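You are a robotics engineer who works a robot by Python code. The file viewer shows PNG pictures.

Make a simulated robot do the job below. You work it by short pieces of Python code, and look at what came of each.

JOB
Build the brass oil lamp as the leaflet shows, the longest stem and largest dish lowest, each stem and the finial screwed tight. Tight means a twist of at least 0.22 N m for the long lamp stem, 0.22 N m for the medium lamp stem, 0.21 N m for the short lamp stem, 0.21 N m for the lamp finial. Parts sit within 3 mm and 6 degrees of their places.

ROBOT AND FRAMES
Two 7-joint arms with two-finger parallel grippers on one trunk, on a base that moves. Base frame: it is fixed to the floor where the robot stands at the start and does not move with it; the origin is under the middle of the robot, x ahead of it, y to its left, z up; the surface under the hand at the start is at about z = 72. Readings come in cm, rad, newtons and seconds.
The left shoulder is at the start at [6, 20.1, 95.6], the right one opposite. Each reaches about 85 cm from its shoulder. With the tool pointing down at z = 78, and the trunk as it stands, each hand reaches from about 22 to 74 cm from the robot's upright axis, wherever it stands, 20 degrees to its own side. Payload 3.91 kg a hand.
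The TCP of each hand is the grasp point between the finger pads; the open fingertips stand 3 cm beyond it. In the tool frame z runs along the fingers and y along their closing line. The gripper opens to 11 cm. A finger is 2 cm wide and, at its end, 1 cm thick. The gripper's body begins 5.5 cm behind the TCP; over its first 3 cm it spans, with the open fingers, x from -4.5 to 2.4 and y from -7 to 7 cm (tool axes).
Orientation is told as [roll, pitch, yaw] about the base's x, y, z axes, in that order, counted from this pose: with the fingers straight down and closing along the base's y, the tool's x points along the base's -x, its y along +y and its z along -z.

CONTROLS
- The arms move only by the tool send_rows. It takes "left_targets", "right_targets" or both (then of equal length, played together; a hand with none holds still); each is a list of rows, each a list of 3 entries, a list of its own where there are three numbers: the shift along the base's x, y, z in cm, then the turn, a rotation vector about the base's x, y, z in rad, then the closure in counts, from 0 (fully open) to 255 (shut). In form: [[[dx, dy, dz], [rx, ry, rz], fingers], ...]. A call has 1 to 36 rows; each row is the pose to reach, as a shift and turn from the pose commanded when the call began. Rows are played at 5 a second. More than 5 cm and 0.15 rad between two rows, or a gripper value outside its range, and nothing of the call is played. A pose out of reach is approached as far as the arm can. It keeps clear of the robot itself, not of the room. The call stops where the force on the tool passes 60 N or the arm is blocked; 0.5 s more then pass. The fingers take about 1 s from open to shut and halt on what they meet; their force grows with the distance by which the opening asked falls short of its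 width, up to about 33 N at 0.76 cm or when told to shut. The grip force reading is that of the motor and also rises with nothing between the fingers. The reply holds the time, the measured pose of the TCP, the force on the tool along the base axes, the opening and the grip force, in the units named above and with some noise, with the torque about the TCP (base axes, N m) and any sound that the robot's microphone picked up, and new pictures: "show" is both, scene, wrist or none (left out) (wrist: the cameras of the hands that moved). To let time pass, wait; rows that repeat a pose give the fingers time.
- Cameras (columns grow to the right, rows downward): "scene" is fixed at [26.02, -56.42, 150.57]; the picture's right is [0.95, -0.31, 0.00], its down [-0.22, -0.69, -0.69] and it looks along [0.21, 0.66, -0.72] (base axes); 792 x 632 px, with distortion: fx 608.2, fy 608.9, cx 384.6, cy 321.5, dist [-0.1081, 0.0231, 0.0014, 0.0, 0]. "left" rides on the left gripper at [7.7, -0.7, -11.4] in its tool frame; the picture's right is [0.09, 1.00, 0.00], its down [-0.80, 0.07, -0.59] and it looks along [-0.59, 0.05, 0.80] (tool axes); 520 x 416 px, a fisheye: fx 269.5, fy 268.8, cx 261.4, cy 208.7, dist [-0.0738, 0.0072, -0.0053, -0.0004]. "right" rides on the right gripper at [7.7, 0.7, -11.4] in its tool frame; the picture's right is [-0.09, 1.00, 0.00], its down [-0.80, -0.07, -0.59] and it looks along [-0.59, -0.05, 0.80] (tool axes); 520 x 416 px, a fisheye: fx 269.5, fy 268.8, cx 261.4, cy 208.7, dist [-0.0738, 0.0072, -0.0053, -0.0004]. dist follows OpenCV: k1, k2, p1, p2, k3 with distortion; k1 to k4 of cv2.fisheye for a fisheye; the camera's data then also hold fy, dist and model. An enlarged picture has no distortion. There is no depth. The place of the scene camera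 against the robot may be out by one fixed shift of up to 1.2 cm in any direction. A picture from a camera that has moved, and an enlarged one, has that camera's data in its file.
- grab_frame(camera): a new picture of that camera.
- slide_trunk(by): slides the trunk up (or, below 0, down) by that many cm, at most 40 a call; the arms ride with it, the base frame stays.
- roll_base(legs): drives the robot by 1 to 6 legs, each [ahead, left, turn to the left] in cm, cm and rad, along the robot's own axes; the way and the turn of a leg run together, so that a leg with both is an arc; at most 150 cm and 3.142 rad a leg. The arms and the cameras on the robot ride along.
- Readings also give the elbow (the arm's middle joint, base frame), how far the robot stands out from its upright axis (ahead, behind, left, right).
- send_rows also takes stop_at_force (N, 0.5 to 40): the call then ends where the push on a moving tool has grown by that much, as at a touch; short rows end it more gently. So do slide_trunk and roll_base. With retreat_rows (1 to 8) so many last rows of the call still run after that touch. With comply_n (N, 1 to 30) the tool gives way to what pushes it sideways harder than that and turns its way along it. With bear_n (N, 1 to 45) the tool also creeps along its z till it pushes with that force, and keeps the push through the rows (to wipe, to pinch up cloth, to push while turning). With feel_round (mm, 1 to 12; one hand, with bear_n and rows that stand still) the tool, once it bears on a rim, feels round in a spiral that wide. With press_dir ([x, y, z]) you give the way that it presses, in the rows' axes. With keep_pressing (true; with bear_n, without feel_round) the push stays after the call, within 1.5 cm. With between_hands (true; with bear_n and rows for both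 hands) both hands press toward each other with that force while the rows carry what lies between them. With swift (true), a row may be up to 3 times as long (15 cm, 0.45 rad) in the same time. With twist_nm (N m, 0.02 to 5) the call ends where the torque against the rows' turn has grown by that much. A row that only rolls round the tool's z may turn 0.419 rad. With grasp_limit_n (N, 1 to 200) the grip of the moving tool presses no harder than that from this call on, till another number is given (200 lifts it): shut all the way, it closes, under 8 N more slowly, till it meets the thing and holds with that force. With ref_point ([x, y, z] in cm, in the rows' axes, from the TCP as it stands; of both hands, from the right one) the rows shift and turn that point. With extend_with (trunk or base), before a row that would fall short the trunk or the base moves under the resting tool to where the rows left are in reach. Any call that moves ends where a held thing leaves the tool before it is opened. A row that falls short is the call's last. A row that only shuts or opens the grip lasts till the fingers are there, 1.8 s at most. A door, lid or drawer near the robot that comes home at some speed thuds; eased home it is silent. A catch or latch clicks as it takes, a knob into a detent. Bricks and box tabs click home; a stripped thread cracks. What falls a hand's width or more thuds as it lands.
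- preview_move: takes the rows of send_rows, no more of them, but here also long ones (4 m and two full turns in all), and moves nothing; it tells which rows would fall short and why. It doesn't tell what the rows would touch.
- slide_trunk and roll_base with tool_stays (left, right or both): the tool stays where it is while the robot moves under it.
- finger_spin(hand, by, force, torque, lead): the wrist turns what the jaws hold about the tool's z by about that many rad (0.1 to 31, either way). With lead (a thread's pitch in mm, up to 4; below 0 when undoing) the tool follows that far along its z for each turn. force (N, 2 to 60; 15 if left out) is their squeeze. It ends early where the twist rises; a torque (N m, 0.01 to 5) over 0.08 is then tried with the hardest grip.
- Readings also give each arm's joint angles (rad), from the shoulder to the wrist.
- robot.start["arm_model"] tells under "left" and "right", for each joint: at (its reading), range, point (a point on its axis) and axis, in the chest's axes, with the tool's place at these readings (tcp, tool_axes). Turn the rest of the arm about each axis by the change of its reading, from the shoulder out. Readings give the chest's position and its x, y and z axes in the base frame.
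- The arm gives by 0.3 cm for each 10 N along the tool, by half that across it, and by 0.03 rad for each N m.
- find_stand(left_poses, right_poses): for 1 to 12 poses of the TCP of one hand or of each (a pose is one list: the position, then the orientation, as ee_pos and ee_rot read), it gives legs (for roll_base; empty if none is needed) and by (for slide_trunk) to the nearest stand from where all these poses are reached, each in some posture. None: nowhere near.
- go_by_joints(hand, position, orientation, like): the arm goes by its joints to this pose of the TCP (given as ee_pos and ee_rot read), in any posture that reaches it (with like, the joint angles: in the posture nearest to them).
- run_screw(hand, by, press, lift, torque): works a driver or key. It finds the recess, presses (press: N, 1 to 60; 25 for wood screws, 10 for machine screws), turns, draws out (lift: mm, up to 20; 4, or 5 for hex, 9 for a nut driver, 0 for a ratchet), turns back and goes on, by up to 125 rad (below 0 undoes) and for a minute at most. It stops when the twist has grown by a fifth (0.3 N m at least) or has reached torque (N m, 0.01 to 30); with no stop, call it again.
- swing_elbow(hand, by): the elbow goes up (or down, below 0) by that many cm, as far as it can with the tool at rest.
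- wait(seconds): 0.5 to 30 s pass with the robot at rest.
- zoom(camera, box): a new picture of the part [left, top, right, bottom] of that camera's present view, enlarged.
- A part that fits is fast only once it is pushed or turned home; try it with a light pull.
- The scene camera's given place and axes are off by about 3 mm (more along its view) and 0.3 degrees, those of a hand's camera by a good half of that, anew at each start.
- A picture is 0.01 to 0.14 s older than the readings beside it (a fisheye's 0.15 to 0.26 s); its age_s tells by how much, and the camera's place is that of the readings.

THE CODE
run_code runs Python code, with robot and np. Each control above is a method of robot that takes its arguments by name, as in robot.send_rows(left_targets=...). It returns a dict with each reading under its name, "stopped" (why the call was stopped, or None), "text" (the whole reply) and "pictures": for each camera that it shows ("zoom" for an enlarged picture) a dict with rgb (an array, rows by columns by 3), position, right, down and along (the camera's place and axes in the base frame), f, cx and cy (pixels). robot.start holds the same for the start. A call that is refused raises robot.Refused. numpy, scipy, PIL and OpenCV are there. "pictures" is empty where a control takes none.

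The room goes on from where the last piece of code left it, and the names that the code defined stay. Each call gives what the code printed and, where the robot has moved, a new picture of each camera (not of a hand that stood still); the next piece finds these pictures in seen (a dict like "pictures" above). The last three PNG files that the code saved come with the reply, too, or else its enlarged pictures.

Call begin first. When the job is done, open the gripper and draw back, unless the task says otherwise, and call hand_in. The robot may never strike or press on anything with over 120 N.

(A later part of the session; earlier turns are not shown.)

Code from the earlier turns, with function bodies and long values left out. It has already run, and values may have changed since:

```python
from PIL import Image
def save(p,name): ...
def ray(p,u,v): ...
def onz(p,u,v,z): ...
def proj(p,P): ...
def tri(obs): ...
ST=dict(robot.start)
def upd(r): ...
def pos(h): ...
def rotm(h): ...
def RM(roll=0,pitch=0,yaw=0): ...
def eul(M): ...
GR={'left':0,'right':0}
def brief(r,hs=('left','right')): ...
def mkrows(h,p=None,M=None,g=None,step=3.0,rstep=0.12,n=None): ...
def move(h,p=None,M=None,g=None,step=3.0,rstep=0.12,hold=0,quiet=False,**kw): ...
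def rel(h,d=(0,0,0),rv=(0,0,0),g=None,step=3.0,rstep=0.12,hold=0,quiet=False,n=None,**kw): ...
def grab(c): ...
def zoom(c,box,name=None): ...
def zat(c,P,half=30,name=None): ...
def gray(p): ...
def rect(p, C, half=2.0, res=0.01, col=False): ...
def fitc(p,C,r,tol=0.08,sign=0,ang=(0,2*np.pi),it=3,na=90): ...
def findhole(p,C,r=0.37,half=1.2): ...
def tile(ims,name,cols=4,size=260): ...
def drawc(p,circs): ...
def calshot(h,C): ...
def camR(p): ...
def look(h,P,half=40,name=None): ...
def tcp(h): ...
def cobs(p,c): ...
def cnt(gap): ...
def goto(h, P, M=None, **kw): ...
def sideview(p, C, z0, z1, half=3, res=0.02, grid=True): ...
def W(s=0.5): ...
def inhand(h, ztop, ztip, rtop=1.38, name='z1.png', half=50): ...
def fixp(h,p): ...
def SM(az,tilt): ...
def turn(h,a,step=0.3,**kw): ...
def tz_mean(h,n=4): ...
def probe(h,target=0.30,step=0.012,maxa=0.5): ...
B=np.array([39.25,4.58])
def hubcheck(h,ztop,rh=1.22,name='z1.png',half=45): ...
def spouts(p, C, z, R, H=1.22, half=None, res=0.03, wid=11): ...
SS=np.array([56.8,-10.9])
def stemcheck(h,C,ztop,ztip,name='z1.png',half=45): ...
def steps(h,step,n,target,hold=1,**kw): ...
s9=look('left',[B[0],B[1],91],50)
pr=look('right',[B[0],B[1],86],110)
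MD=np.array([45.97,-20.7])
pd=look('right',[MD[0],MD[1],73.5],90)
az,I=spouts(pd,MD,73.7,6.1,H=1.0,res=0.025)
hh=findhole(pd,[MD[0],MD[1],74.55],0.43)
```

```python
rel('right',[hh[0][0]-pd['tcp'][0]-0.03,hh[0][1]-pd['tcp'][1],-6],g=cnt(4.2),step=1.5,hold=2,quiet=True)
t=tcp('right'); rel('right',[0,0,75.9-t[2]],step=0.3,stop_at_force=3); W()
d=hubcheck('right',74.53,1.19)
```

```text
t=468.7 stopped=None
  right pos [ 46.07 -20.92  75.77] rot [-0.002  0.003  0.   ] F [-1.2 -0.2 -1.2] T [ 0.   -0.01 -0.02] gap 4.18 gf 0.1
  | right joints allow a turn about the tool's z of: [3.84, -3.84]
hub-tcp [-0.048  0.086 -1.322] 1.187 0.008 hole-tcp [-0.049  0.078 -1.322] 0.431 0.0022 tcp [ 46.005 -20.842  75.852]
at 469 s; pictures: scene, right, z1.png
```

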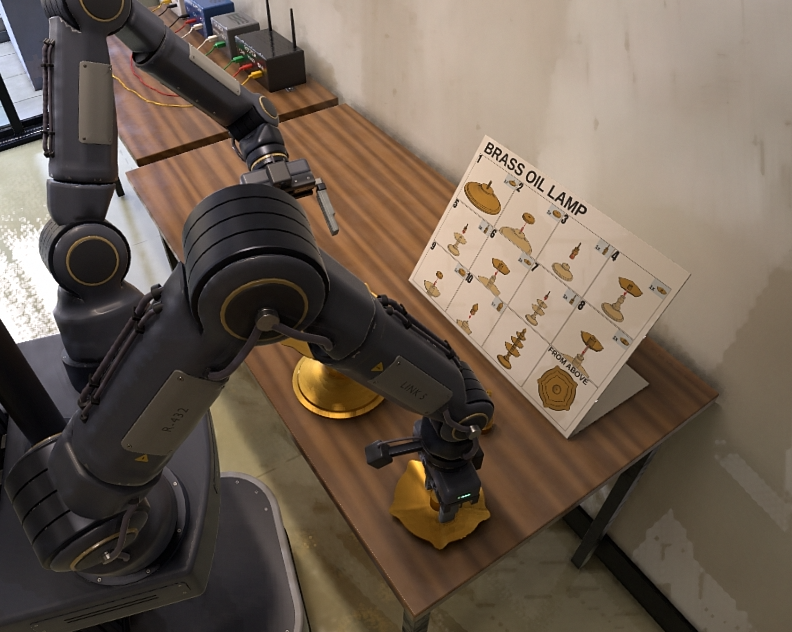

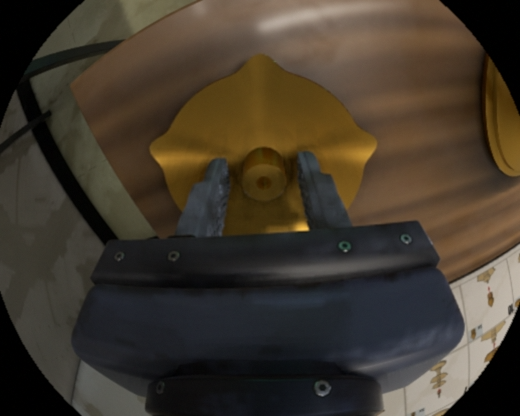

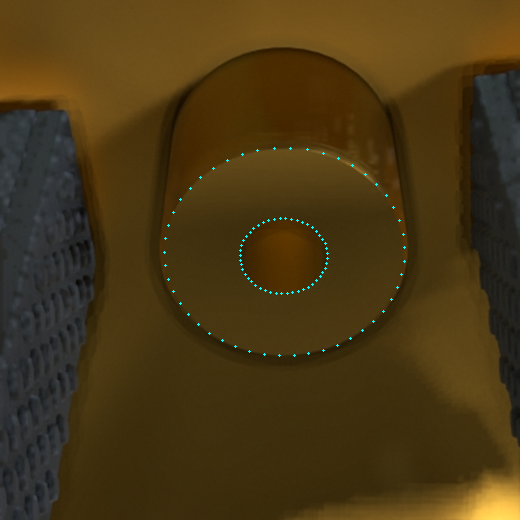

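```python
rel('right',[-0.04,0.07,0],quiet=True)
rel('right',g=255,hold=3); W()
dz=74.53-tcp('right')[2]; print(dz)
d=hubcheck('right',tcp('right')[2]+dz,1.185)
rel('right',[0,0,1.2],n=8,hold=2); W()
d=hubcheck('right',tcp('right')[2]+dz,1.185)
rel('left',[0,0,3.5])
```

```text
t=471.1 stopped=None
  right pos [ 46.03 -20.82  75.74] rot [-0.001 -0.002 -0.002] F [ 0.8  0.3 -0.2] T [ 0.05 -0.05  0.01] gap 2.37 gf 32.9
  | right joints allow a turn about the tool's z of: [3.84, -3.84]
-1.3366887708297668
hub-tcp [ 0.003  0.012 -1.337] 1.185 0.0066 hole-tcp [ 0.     0.011 -1.337] 0.431 0.0018 tcp [ 45.958 -20.746  75.867]
t=473.7 stopped=None
  right pos [ 45.98 -20.78  77.08] rot [-0.003 -0.001 -0.002] F [ 0.6  1.1 -3.4] T [-0.01  0.01 -0.04] gap 2.37 gf 33.1
  | right joints allow a turn about the tool's z of: [3.84, -3.665]
hub-tcp [ 0.004  0.011 -1.337] 1.186 0.0068 hole-tcp [-0.001  0.011 -1.337] 0.433 0.002 tcp [ 45.916 -20.772  77.117]
t=475.0 stopped=None
  left pos [36.92 21.88 94.49] rot [ 0.007 -1.047 -1.447] F [-0.2  0.1  0. ] T [ 0.02  0.01 -0.02] gap 10.96 gf 0.0
  | left joints allow a turn about the tool's z of: [0.698, -5.411]
at 475 s; pictures: scene, right, left, z1.png
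```

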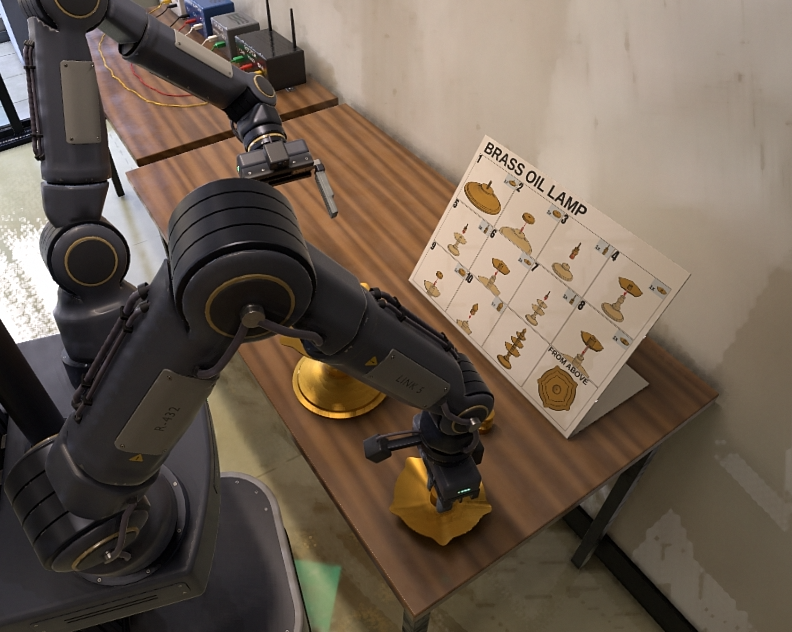

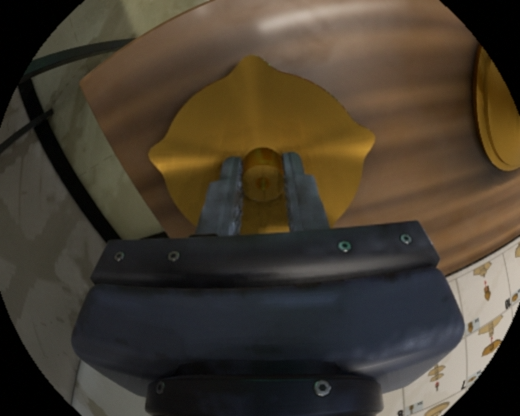

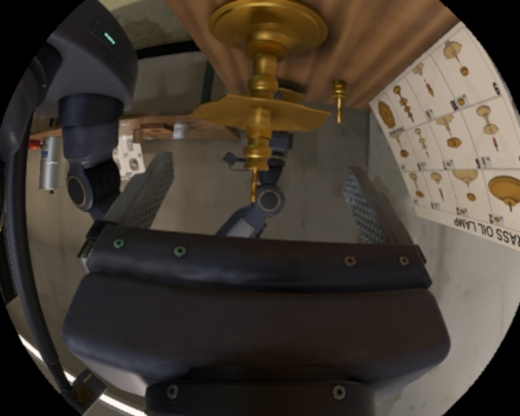

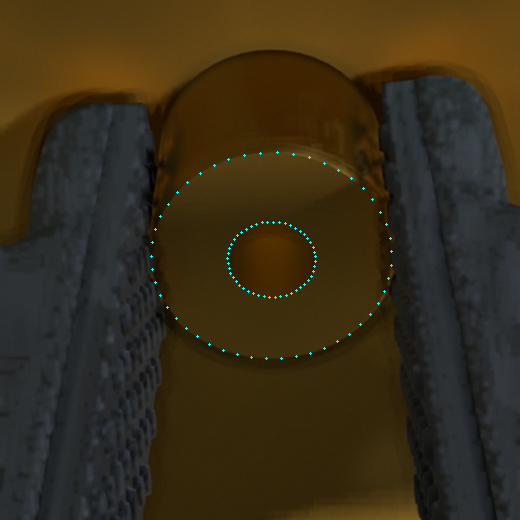

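```python
rel('right',[0,0,25],step=1.0,quiet=True); W()
t=tcp('right'); pd=look('right',t+[0,0,-2.2],135)
az,I=spouts(pd,t,t[2]+dz-0.83,6.14,H=1.0,res=0.025); Image.fromarray(I).save('z1.png')
yaw=ST['right_ee_rot'][2]+np.radians(46.0-az); print(yaw)
goto('right',[39.15,4.58,102],RM(yaw=yaw),step=1.3)
goto('right',[39.15,4.58,100.15],step=0.4); W()
s5=look('left',[B[0],B[1],96],22)
Image.fromarray(sideview(s5,B,94.5,97.5,half=2,res=0.005)).save('z2.png'); print(tcp('right'))
t=tcp('right'); pd=look('right',t+[0,0,-2.2],135)
az,I=spouts(pd,t,t[2]+dz-0.83,6.14,H=1.0,res=0.025); Image.fromarray(I).save('z3.png')
```

```text
dish centre 45.75104977700101 -20.76219715537706 az 35.0 R 6.03 score 3.99
0.1907442913631231
t=486.2 stopped=None
  right pos [ 39.18   4.5  101.87] rot [0.007 0.002 0.184] F [-0.5  0.1 -3.7] T [-0.01  0.01  0.  ] gap 2.37 gf 32.9
  | right joints allow a turn about the tool's z of: [3.316, -3.84]
t=487.5 stopped=None
  right pos [ 39.23   4.72 100.31] rot [0.007 0.002 0.184] F [-0.5  0.7 -3.3] T [0.01 0.   0.  ] gap 2.37 gf 33.4
  | right joints allow a turn about the tool's z of: [3.316, -4.189]
[ 39.199   4.702 100.364]
dish centre 39.05750583402595 4.715337263716403 az 46.1 R 6.06 score 3.94
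at 488 s; pictures: scene, right, z1.png, z2.png, z3.png
```

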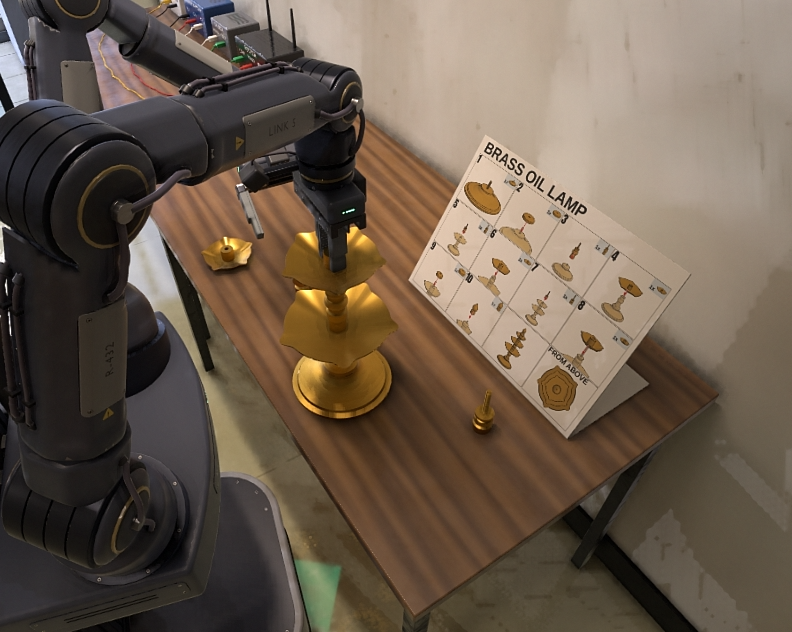

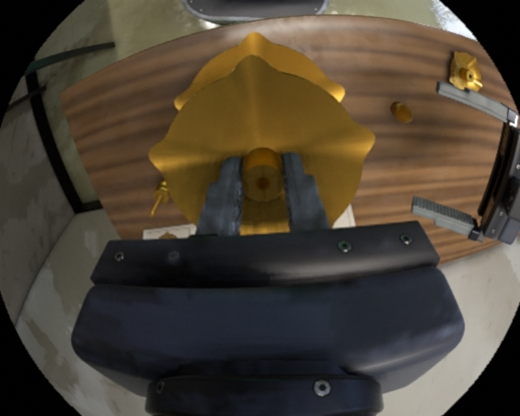

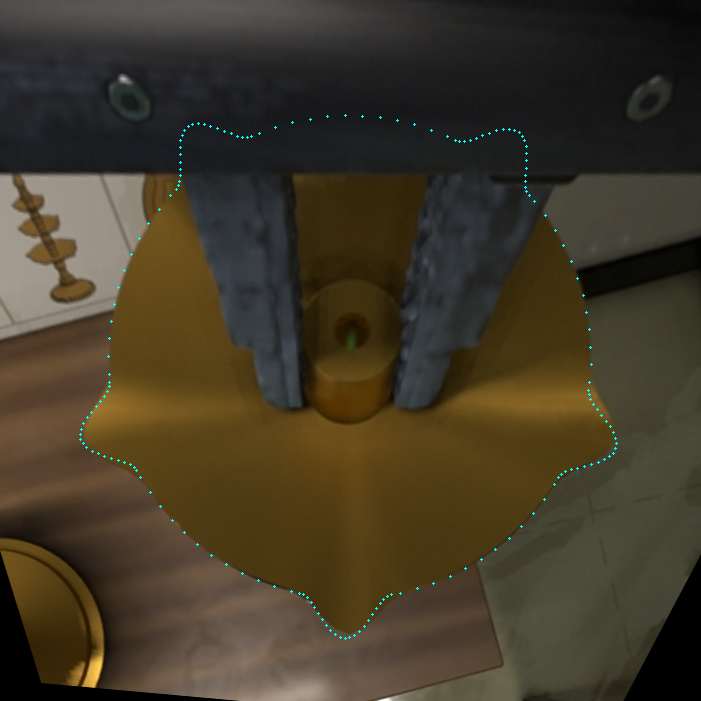

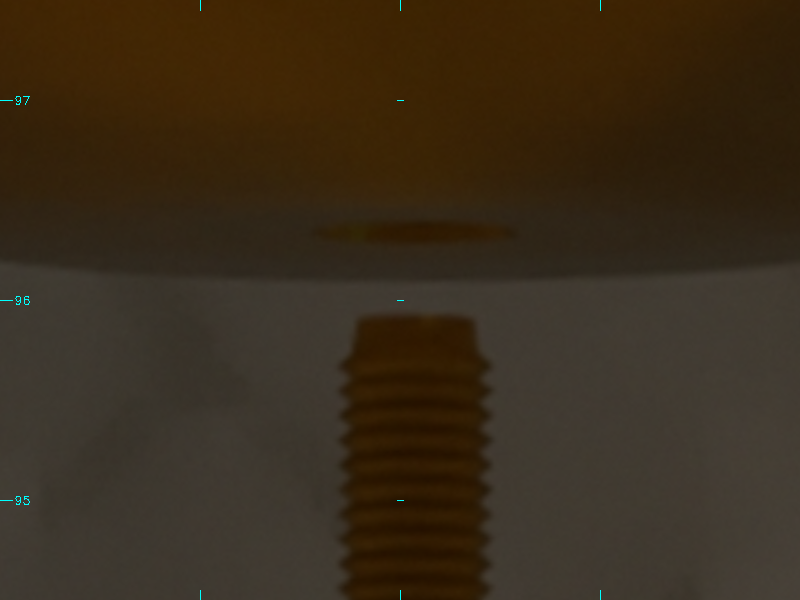

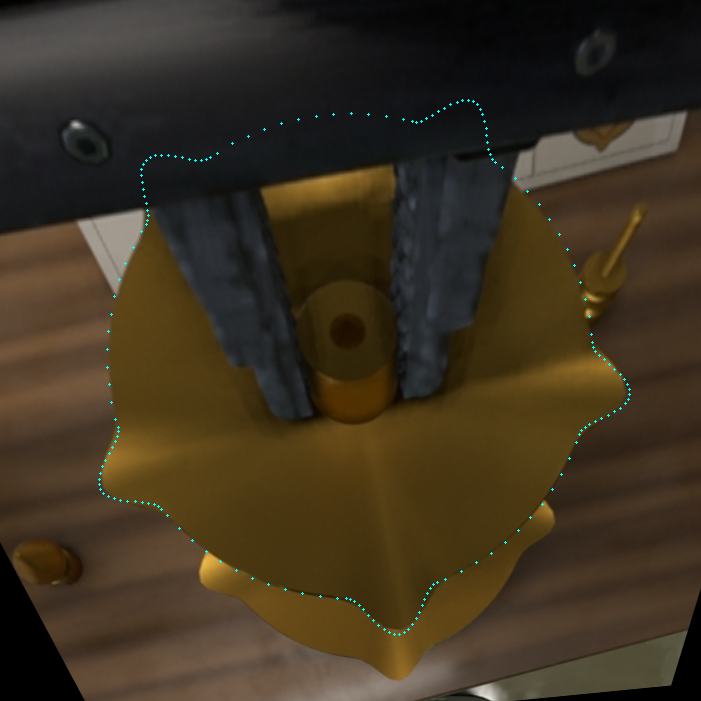

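```python
rel('right',[0,-0.09,0],rv=[-0.005,0,0],quiet=True)
r=rel('right',[0,0,-4.6],n=30,stop_at_force=6); W(); print(tcp('right'))
s5=look('left',[B[0],B[1],93],45)
Image.fromarray(sideview(s5,B,89,97,half=5,res=0.0125)).save('z2.png')
```

```text
t=495.1 stopped=stopped in row 30 (right hand): the force on the tool changed by as much as was asked; the commanded pose now lies on the row's line, as far along as the tool got
  right pos [39.23  4.64 96.06] rot [-0.006  0.001  0.188] F [-0.9  0.7 -3.5] T [-0.02 -0.04 -0.02] gap 2.37 gf 33.0
  | right joints allow a turn about the tool's z of: [3.316, -4.189]
  | stopped in row 30 (right hand): the force on the tool changed by as much as was asked; the commanded pose now lies on the row's line, as far along as the tool got
[39.145  4.655 96.089]
at 496 s; pictures: scene, right, z2.png
```

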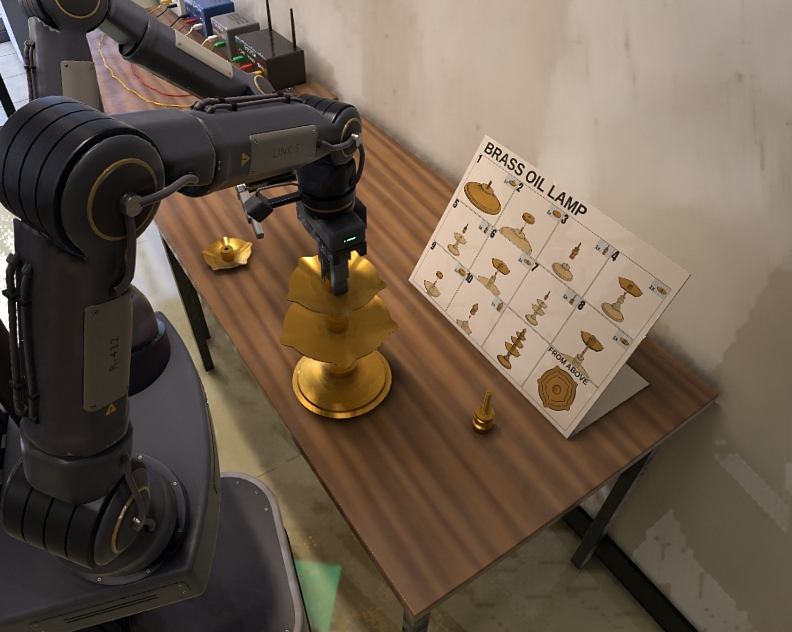

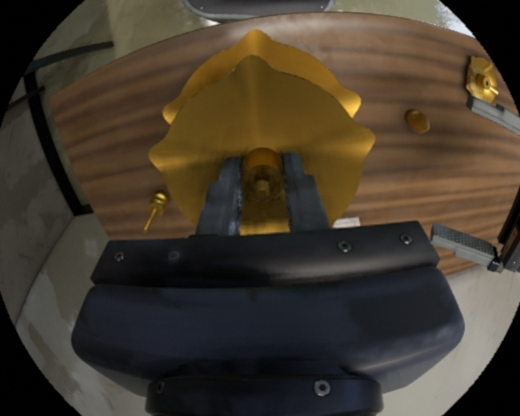

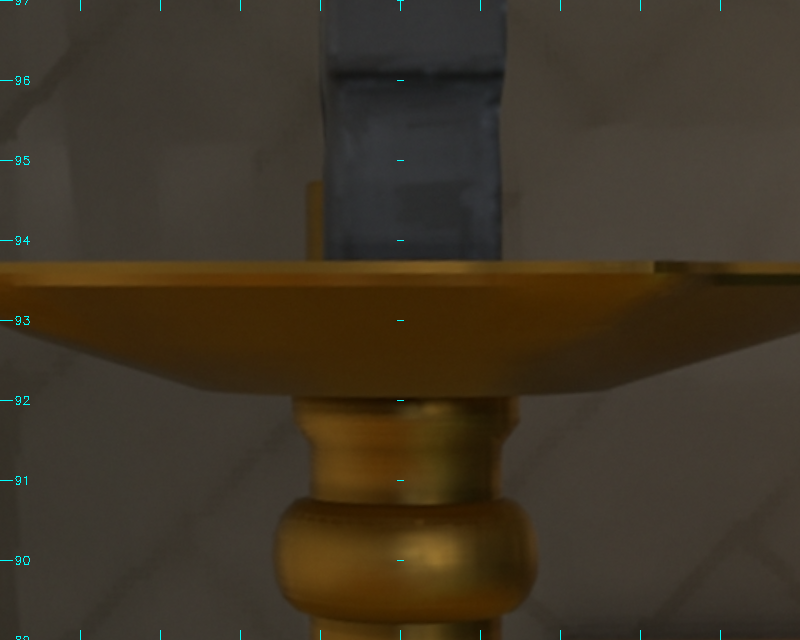

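```python
rel('right',[0,0,-0.1],quiet=True)
rel('right',g=cnt(4.2),hold=2,quiet=True)
rel('right',[0,0,5],step=2,quiet=True)
rel('right',[1,0,3],g=0,step=2,hold=2,quiet=True); W()
pt=look('right',[B[0],B[1],91],110)
az1,I1=spouts(pt,[39.15,4.6],93.7,6.1,H=1.0)
az2,I2=spouts(pt,[39.15,4.6],86.1,7.68)
tile([I1,I2],'z1.png',cols=2,size=560)
```

```text
dish centre 39.17226506076188 4.633262376377405 az 46.8 R 6.18 score 6.69
dish centre 39.08357732475221 4.609824924471709 az 45.4 R 7.68 score 4.36
at 500 s; pictures: scene, right, z1.png
```

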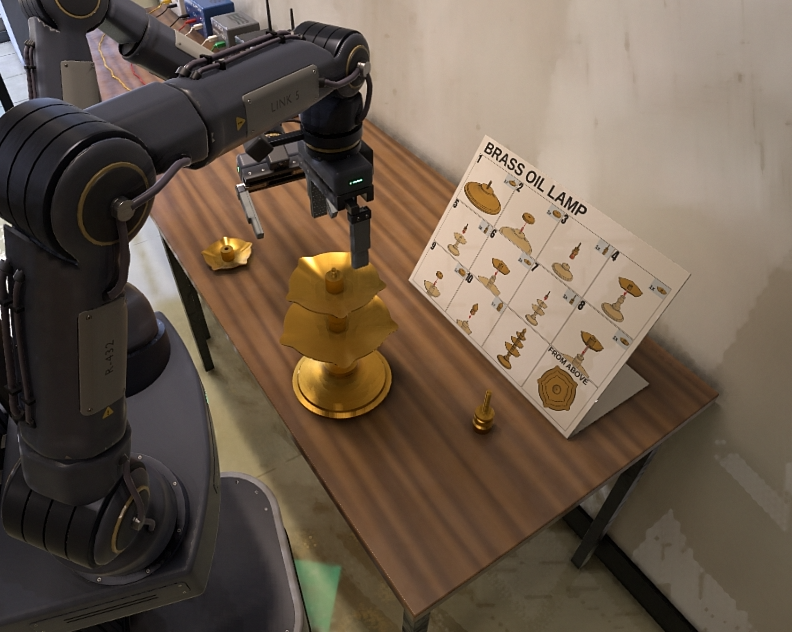

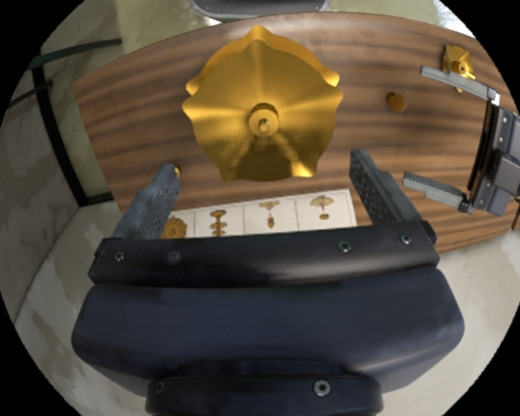

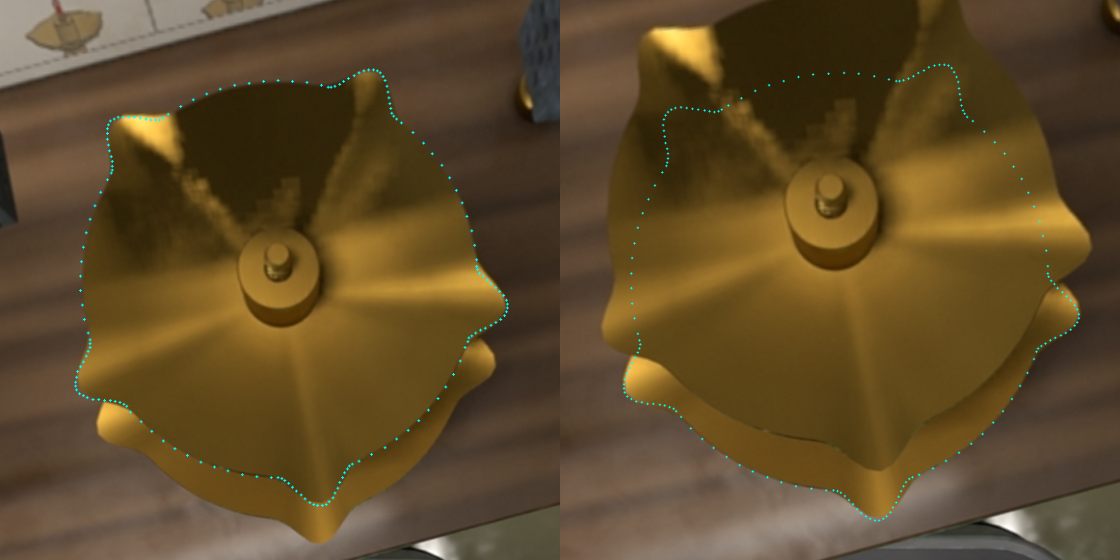

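```python
move('right',[54,-11,102],RM(),g=cnt(5.2),quiet=True)
goto('right',[SS[0],SS[1],86],RM(),quiet=True); W()
a,b=stemcheck('right',SS,75.9,80.95,name='z2.png')
t=tcp('right')
rel('right',[b[0],b[1],76.7-t[2]],step=1.5,stop_at_force=4); W()
a,b=stemcheck('right',SS,75.9,78.5,half=55)
```

```text
top [ 56.935 -10.725  75.9  ] [  0.174   0.127 -10.066] 1.379 0.0046 tip [ 56.973 -10.716  80.95 ] [ 0.211  0.136 -5.016] 0.312 0.0074 tcp [ 56.762 -10.852  85.966]
t=508.8 stopped=None
  right pos [ 57.03 -10.71  76.71] rot [0.004 0.    0.   ] F [0.  0.1 0.3] T [ 0.01  0.   -0.04] gap 5.24 gf 0.1
  | right joints allow a turn about the tool's z of: [3.316, -3.665]
top [ 56.83  -10.725  75.9  ] [-0.196  0.001 -0.849] 1.449 0.0225 tip [ 56.829 -10.663  78.5  ] [-0.198  0.063  1.751] 0.31 0.0158 tcp [ 57.026 -10.726  76.749]
at 509 s; pictures: scene, right, z2.png, z1.png
```

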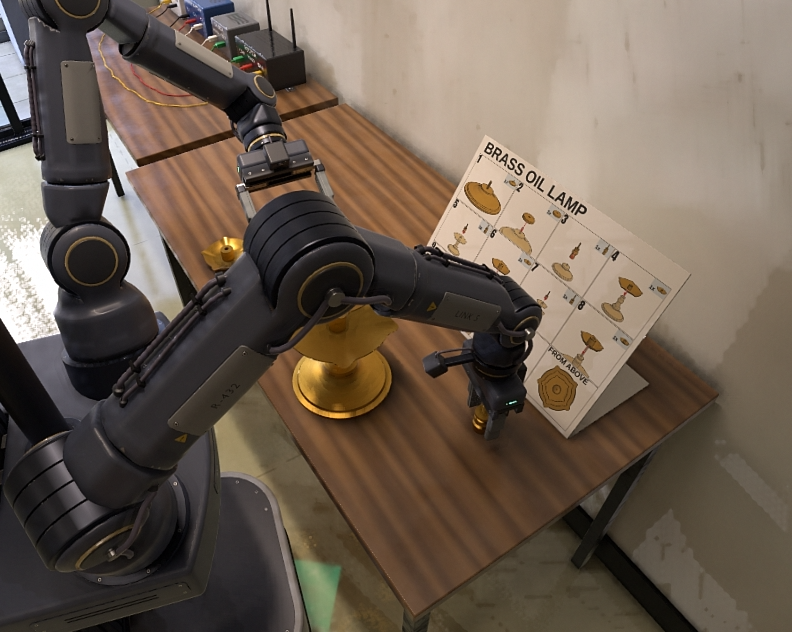

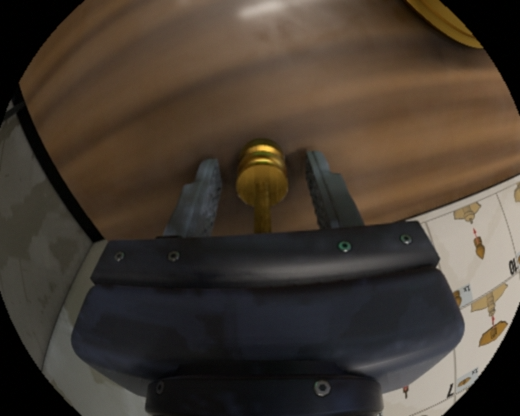

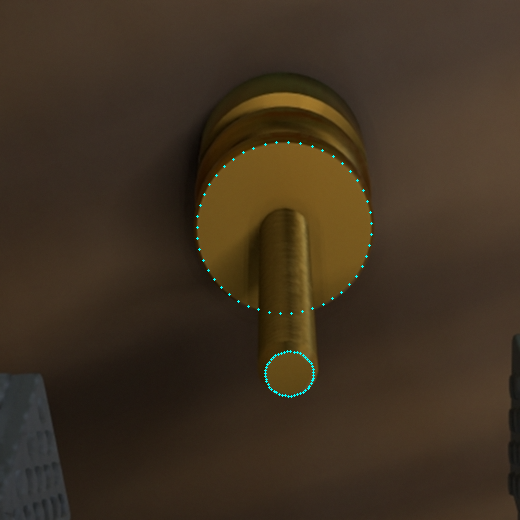

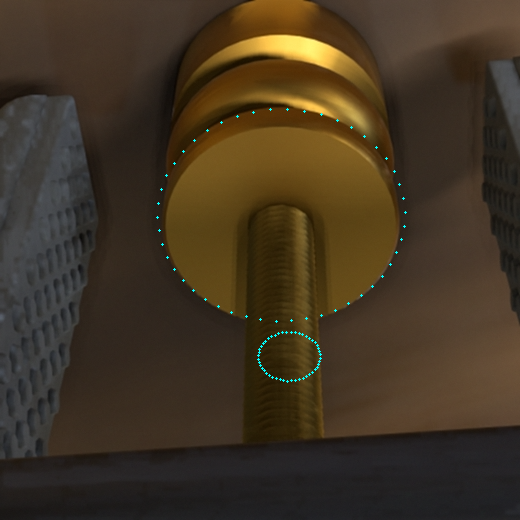

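```python
def topfit(h,ztop,r=1.375,name='z1.png',half=55):
    t=tcp(h); p=look(h,[t[0],t[1],ztop+0.5],half)
    c=fitc(p,[t[0],t[1],ztop],r,0.09,it=4)
    print('top',c[0],c[0]-t,round(c[1],3),round(c[2],4),'tcp',t)
    Image.fromarray(drawc(p,[c[:2]])).save(name); return c[0]-t
rel('right',[-0.08,0.0,0],quiet=True)
rel('right',g=255,hold=3); W()
t=tcp('right'); dz=75.9-t[2]; print(dz)
topfit('right',75.9)
rel('right',[0,0,1.2],n=8,hold=2); W()
topfit('right',tcp('right')[2]+dz)
rel('left',[0,0,3.5])
```

```text
t=511.2 stopped=None
  right pos [ 56.99 -10.69  76.69] rot [0.003 0.002 0.001] F [-0.8  0.2 -0.8] T [-0.04  0.01  0.  ] gap 2.83 gf 33.1
  | right joints allow a turn about the tool's z of: [3.316, -3.665]
-0.8366107800199245
top [ 57.012 -10.674  75.9  ] [ 0.035  0.034 -0.837] 1.366 0.0057 tcp [ 56.977 -10.707  76.737]
t=513.8 stopped=None
  right pos [ 56.81 -10.68  77.9 ] rot [0.004 0.002 0.001] F [-0.2  0.2 -1.2] T [-0.02  0.01  0.01] gap 2.83 gf 33.2
  | right joints allow a turn about the tool's z of: [3.316, -3.665]
top [ 56.846 -10.701  77.159] [ 0.038  0.039 -0.837] 1.369 0.0059 tcp [ 56.809 -10.74   77.996]
t=515.2 stopped=None
  left pos [37.03 21.9  98.  ] rot [ 0.004 -1.049 -1.448] F [0.2 0.8 0.8] T [-0.04 -0.05  0.  ] gap 10.96 gf 0.1
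  | left joints allow a turn about the tool's z of: [0.698, -5.236]
at 515 s; pictures: scene, right, left, z1.png
```

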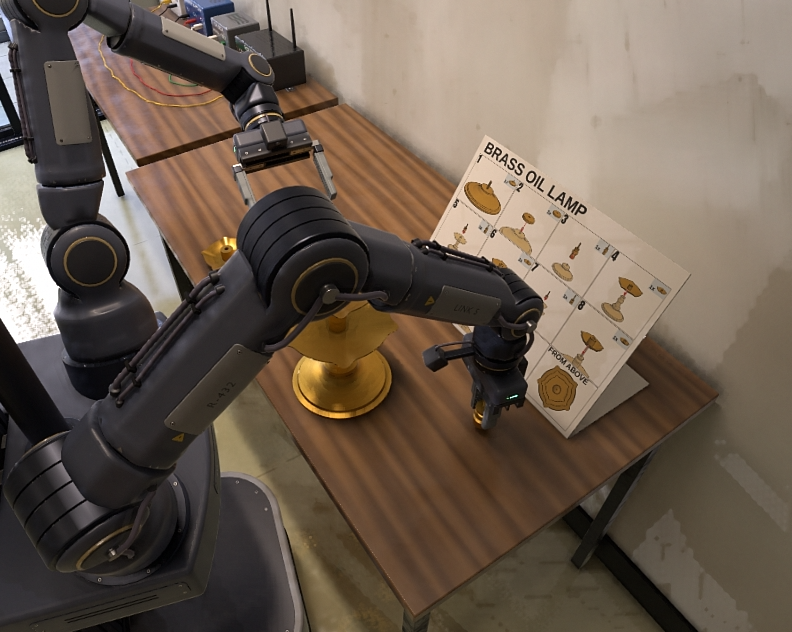

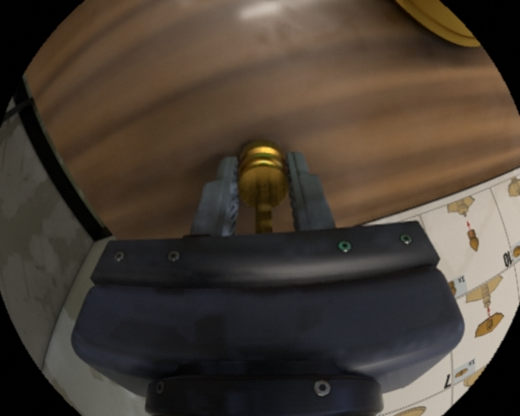

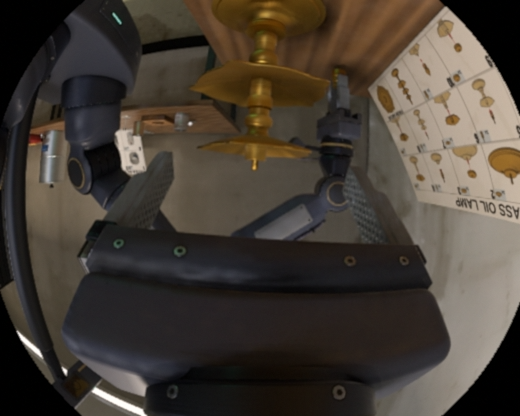

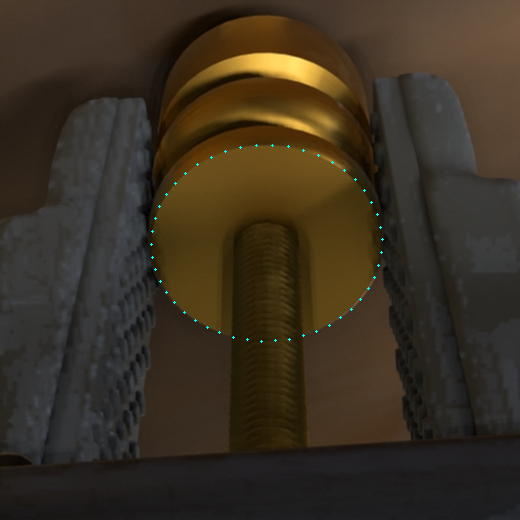

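```python
rel('right',[0,0,25.2],step=1.0,quiet=True)
goto('right',[39.13,4.58,103],RM(yaw=0.0),step=1.2)
goto('right',[39.13,4.58,101.2],step=0.4); W()
topfit('right',tcp('right')[2]+dz)
s6=look('left',[B[0],B[1],96.5],30)
Image.fromarray(sideview(s6,B,93.5,100,half=2.5,res=0.01)).save('z2.png')
pr=look('right',[B[0],B[1],93.7],130); az,I=spouts(pr,[39.15,4.6],93.7,6.15,H=1.0); print(pr['tcp'])
```

```text
t=525.2 stopped=None
  right pos [ 39.06   4.62 102.99] rot [-0.007  0.005  0.002] F [-0.6 -0.2 -2.1] T [0.03 0.04 0.  ] gap 2.83 gf 33.2
  | right joints allow a turn about the tool's z of: [3.142, -4.014]
t=526.4 stopped=None
  right pos [ 39.2    4.39 100.92] rot [-0.007  0.005  0.002] F [-0.1  0.  -2.9] T [-0.03  0.01  0.  ] gap 2.83 gf 32.7
  | right joints allow a turn about the tool's z of: [3.142, -4.363]
top [ 39.22    4.457 100.166] [ 0.029  0.019 -0.837] 1.36 0.0105 tcp [ 39.191   4.437 101.002]
dish centre 39.05602749646853 4.651051292033705 az 47.7 R 6.11 score 5.94
[ 39.191   4.437 101.002]
at 527 s; pictures: scene, right, z1.png, z2.png
```

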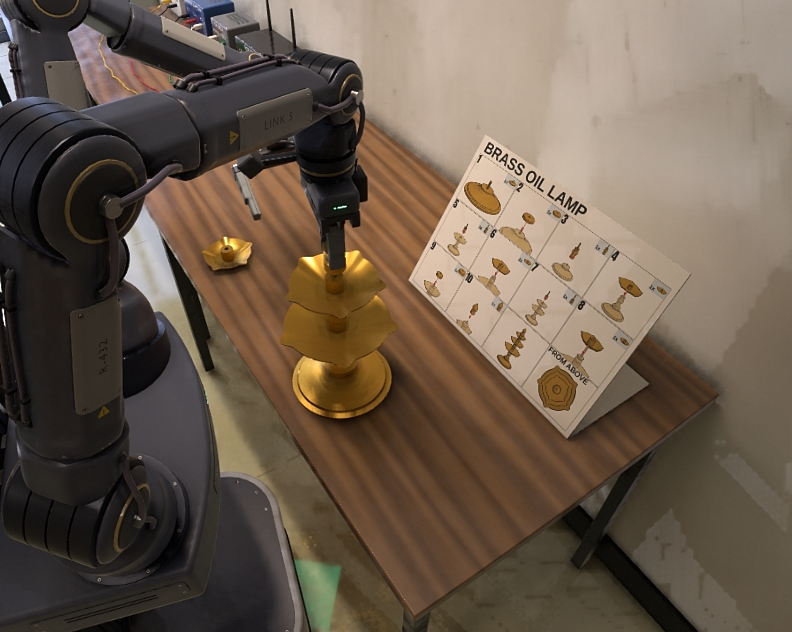

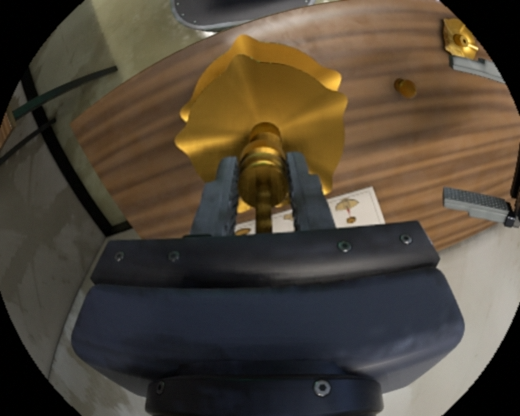

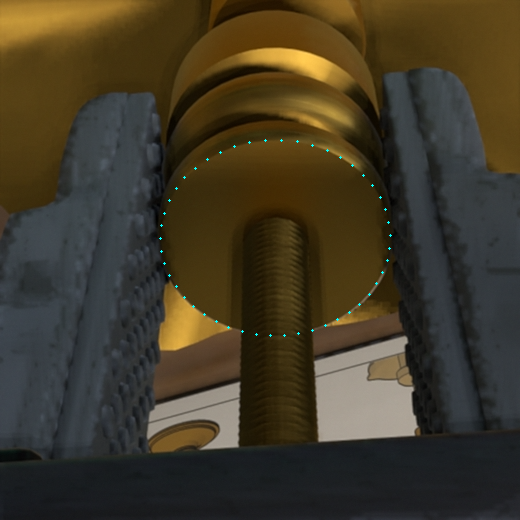

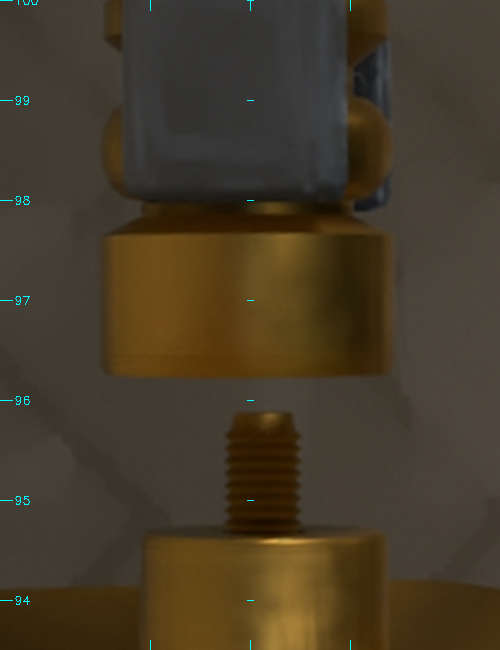

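```python
rel('right',[-0.2,0.17,0],rv=[0.006,-0.004,0]); W()
d=topfit('right',tcp('right')[2]+dz)
s6=look('left',[B[0],B[1],96.5],30)
Image.fromarray(sideview(s6,B,93.5,100,half=2.5,res=0.01)).save('z2.png')
pr=look('right',[B[0],B[1],93.7],130); az,I=spouts(pr,[39.15,4.6],93.7,6.15,H=1.0); print(pr['tcp'])
```

```text
t=528.2 stopped=None
  right pos [ 38.93   4.53 101.07] rot [-0.001 -0.006  0.002] F [ 0.3 -0.1 -2.8] T [0.02 0.01 0.  ] gap 2.83 gf 32.7
  | right joints allow a turn about the tool's z of: [3.142, -4.363]
top [ 38.943   4.599 100.243] [ 0.039  0.025 -0.837] 1.365 0.009 tcp [ 38.904   4.574 101.08 ]
dish centre 39.0865503295173 4.612018695196039 az 47.5 R 6.16 score 5.66
[ 38.904   4.574 101.08 ]
at 529 s; pictures: scene, z1.png, z2.png
```

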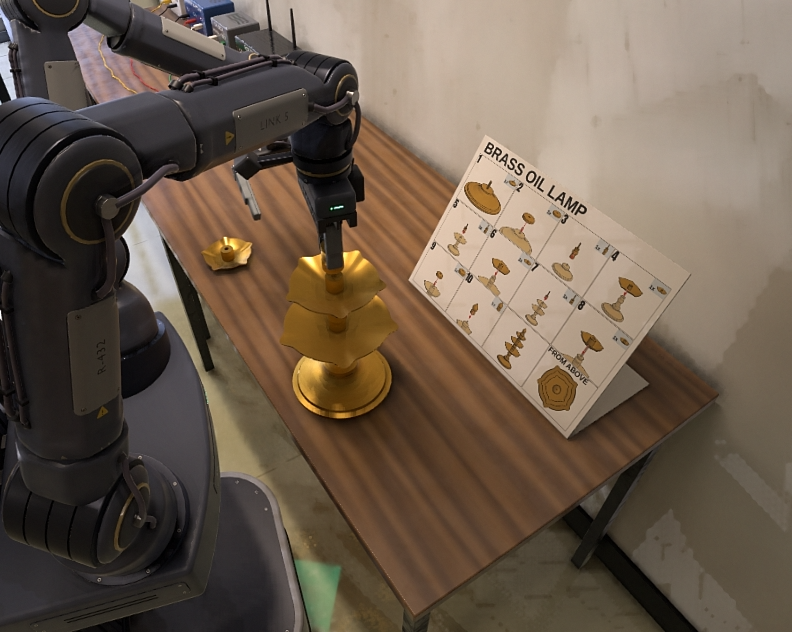

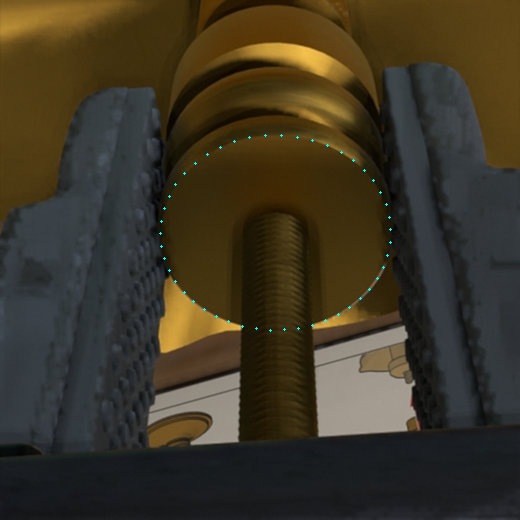

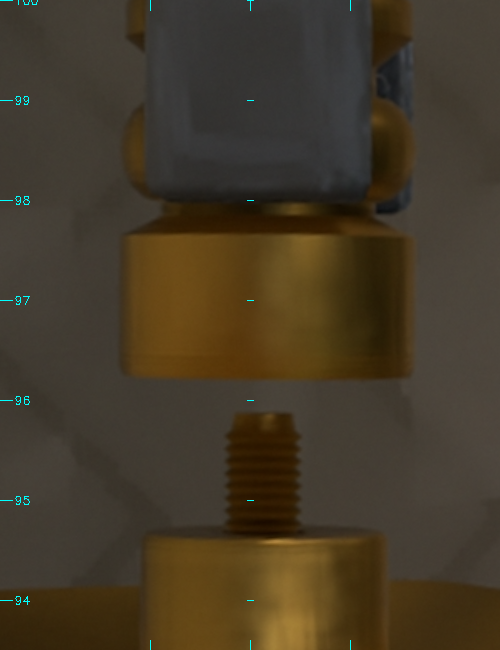

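```python
rel('right',[0.05,0.0,0],rv=[0,0.003,0],quiet=True)
r=rel('right',[0,0,-1.6],n=16,stop_at_force=5); W(); print(tcp('right'))
s7=look('left',[B[0],B[1],96.5],30)
ok=tcp('right')[2]<100.2
if ok:
    r=turn('right',2.7,step=0.14,bear_n=4,twist_nm=0.14); W()
s8=look('left',[B[0],B[1],96.5],30)
Image.fromarray(np.hstack([sideview(s,B,93.5,100,half=2.5,res=0.0125) for s in (s7,s8)])).save('z2.png')
```

```text
t=532.6 stopped=stopped in row 15 (right hand): the force on the tool changed by as much as was asked; the commanded pose now lies on the row's line, as far along as the tool got
  right pos [38.94  4.61 99.87] rot [-0.001 -0.004  0.002] F [ 0.9 -1.3 -0.7] T [-0.01  0.05  0.01] gap 2.83 gf 33.1
  | right joints allow a turn about the tool's z of: [3.142, -4.363]
  | stopped in row 15 (right hand): the force on the tool changed by as much as was asked; the commanded pose now lies on the row's line, as far along as the tool got
[38.961  4.634 99.873]
t=537.6 stopped=None
  right pos [39.27  4.67 99.73] rot [ 0.002  0.006 -2.7  ] F [6.8 2.3 0.2] T [ 0.13 -0.14  0.01] gap 2.83 gf 32.7
  | right joints allow a turn about the tool's z of: [0.524, -6.283]
at 538 s; pictures: scene, right, z2.png
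```

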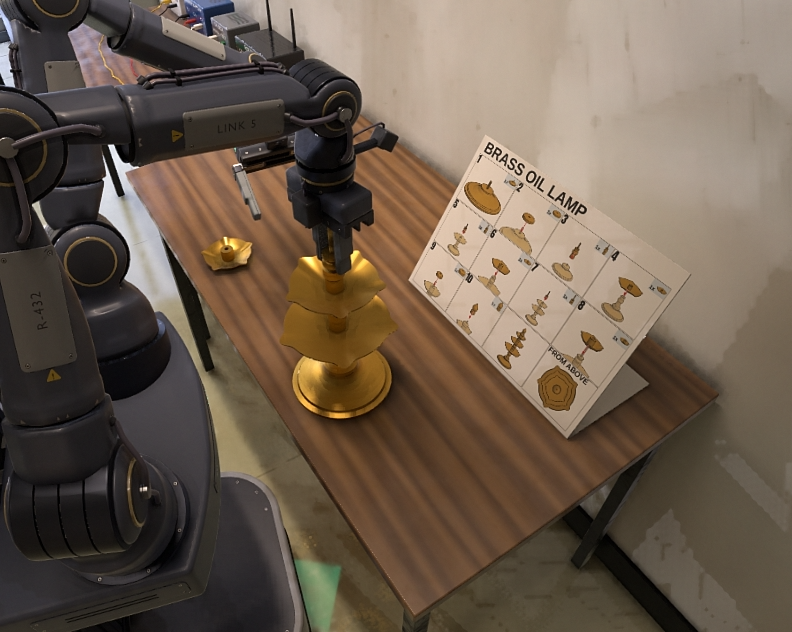

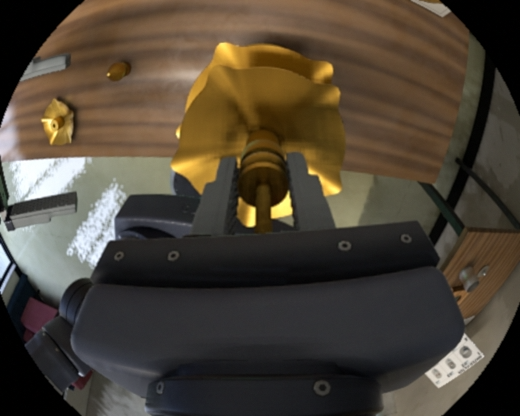

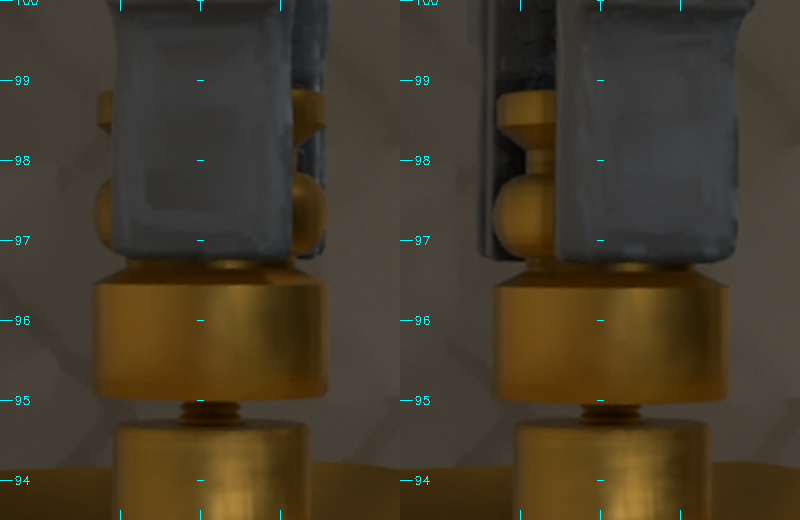

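```python
rel('right',[0.07,0.02,0],hold=2)
rel('right',g=cnt(4.6),hold=3,quiet=True)
move('right',None,RM(yaw=0.0),rstep=0.14,quiet=True); W()
d=topfit('right',98.86)
rel('right',[d[0],d[1],0],quiet=True); W()
d=topfit('right',98.86)
```

```text
t=538.7 stopped=None
  right pos [39.27  4.67 99.73] rot [ 0.002  0.006 -2.702] F [6.1 1.2 0.4] T [ 0.14 -0.21  0.03] gap 2.83 gf 32.7
  | right joints allow a turn about the tool's z of: [0.524, -6.283]
top [39.093  4.583 98.86 ] [ 0.03   0.026 -0.774] 1.375 0.0064 tcp [39.063  4.557 99.634]
top [39.095  4.579 98.86 ] [ 0.029  0.025 -0.776] 1.377 0.0084 tcp [39.066  4.554 99.636]
at 547 s; pictures: scene, right, z1.png
```

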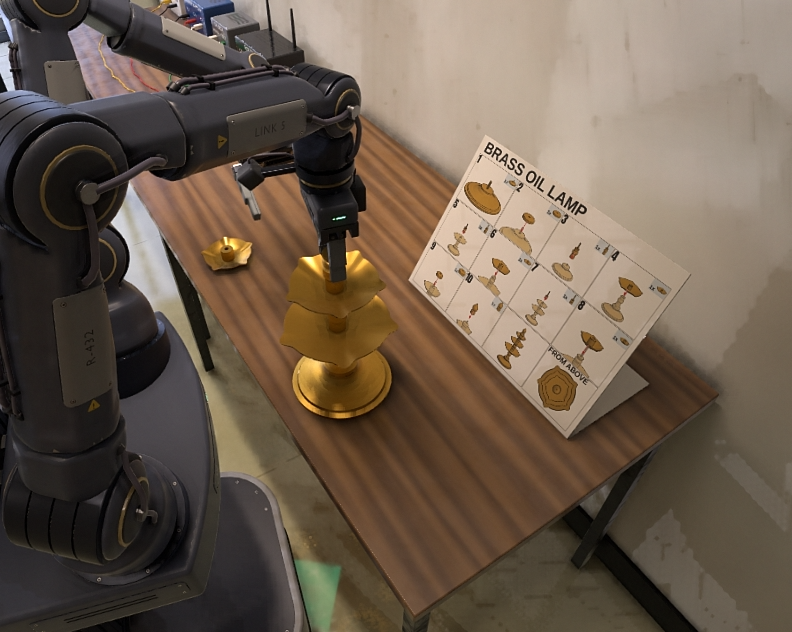

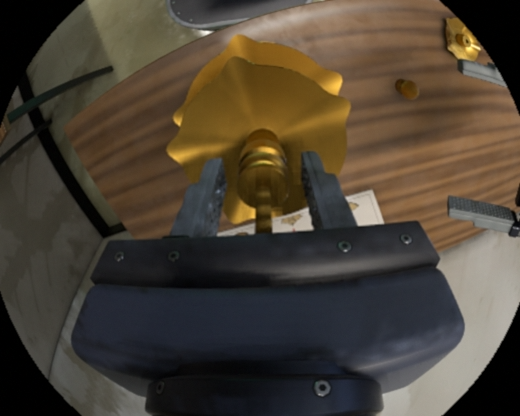

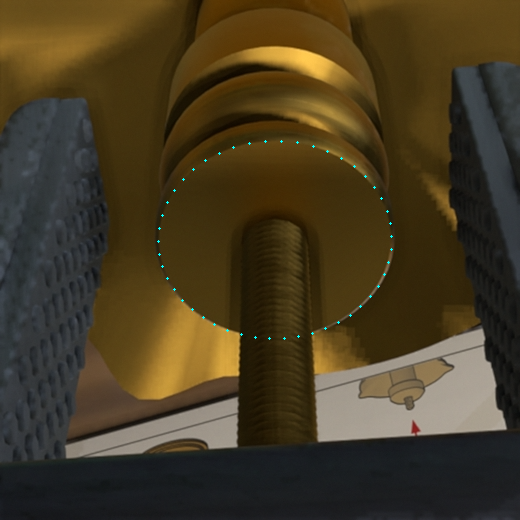

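```python
r=upd(robot.finger_spin(hand='right',by=13,lead=1.25,force=12)); brief(r,('right',)); W()
GR['right']=cnt(ST['right_finger_gap'])
move('right',None,RM(yaw=1.6),rstep=0.14); W()
d=topfit('right',98.6)
s9=look('left',[B[0],B[1],96.5],30)
Image.fromarray(np.hstack([sideview(s,B,93.5,100,half=2.5,res=0.0125) for s in (s8,s9)])).save('z2.png')
pr=look('right',[B[0],B[1],92],130); az,I=spouts(pr,[39.15,4.6],93.7,6.15,H=1.0); az,I=spouts(pr,[39.15,4.6],86.1,7.68)
```

```text
t=598.4 stopped=None
  right pos [39.16  4.63 99.47] rot [-0.007 -0.006 -0.433] F [ 0.  -0.5 -0.3] T [0.   0.   0.01] gap 4.46 gf 0.0
  | fingers rolled: 13.003
  | strokes: 6
t=602.2 stopped=None
  right pos [39.2   4.59 99.44] rot [0.005 0.    1.598] F [-0.3  0.   0.2] T [0.01 0.   0.  ] gap 4.46 gf 0.0
  | right joints allow a turn about the tool's z of: [4.712, -2.443]
top [39.189  4.558 98.6  ] [-0.029 -0.097 -0.862] 1.379 0.0085 tcp [39.218  4.655 99.462]
dish centre 39.159647587586555 4.6357012329847755 az 47.0 R 6.15 score 7.66
dish centre 39.169505638239706 4.622069902790878 az 45.5 R 7.74 score 5.26
at 603 s; pictures: scene, right, z1.png, z2.png
```

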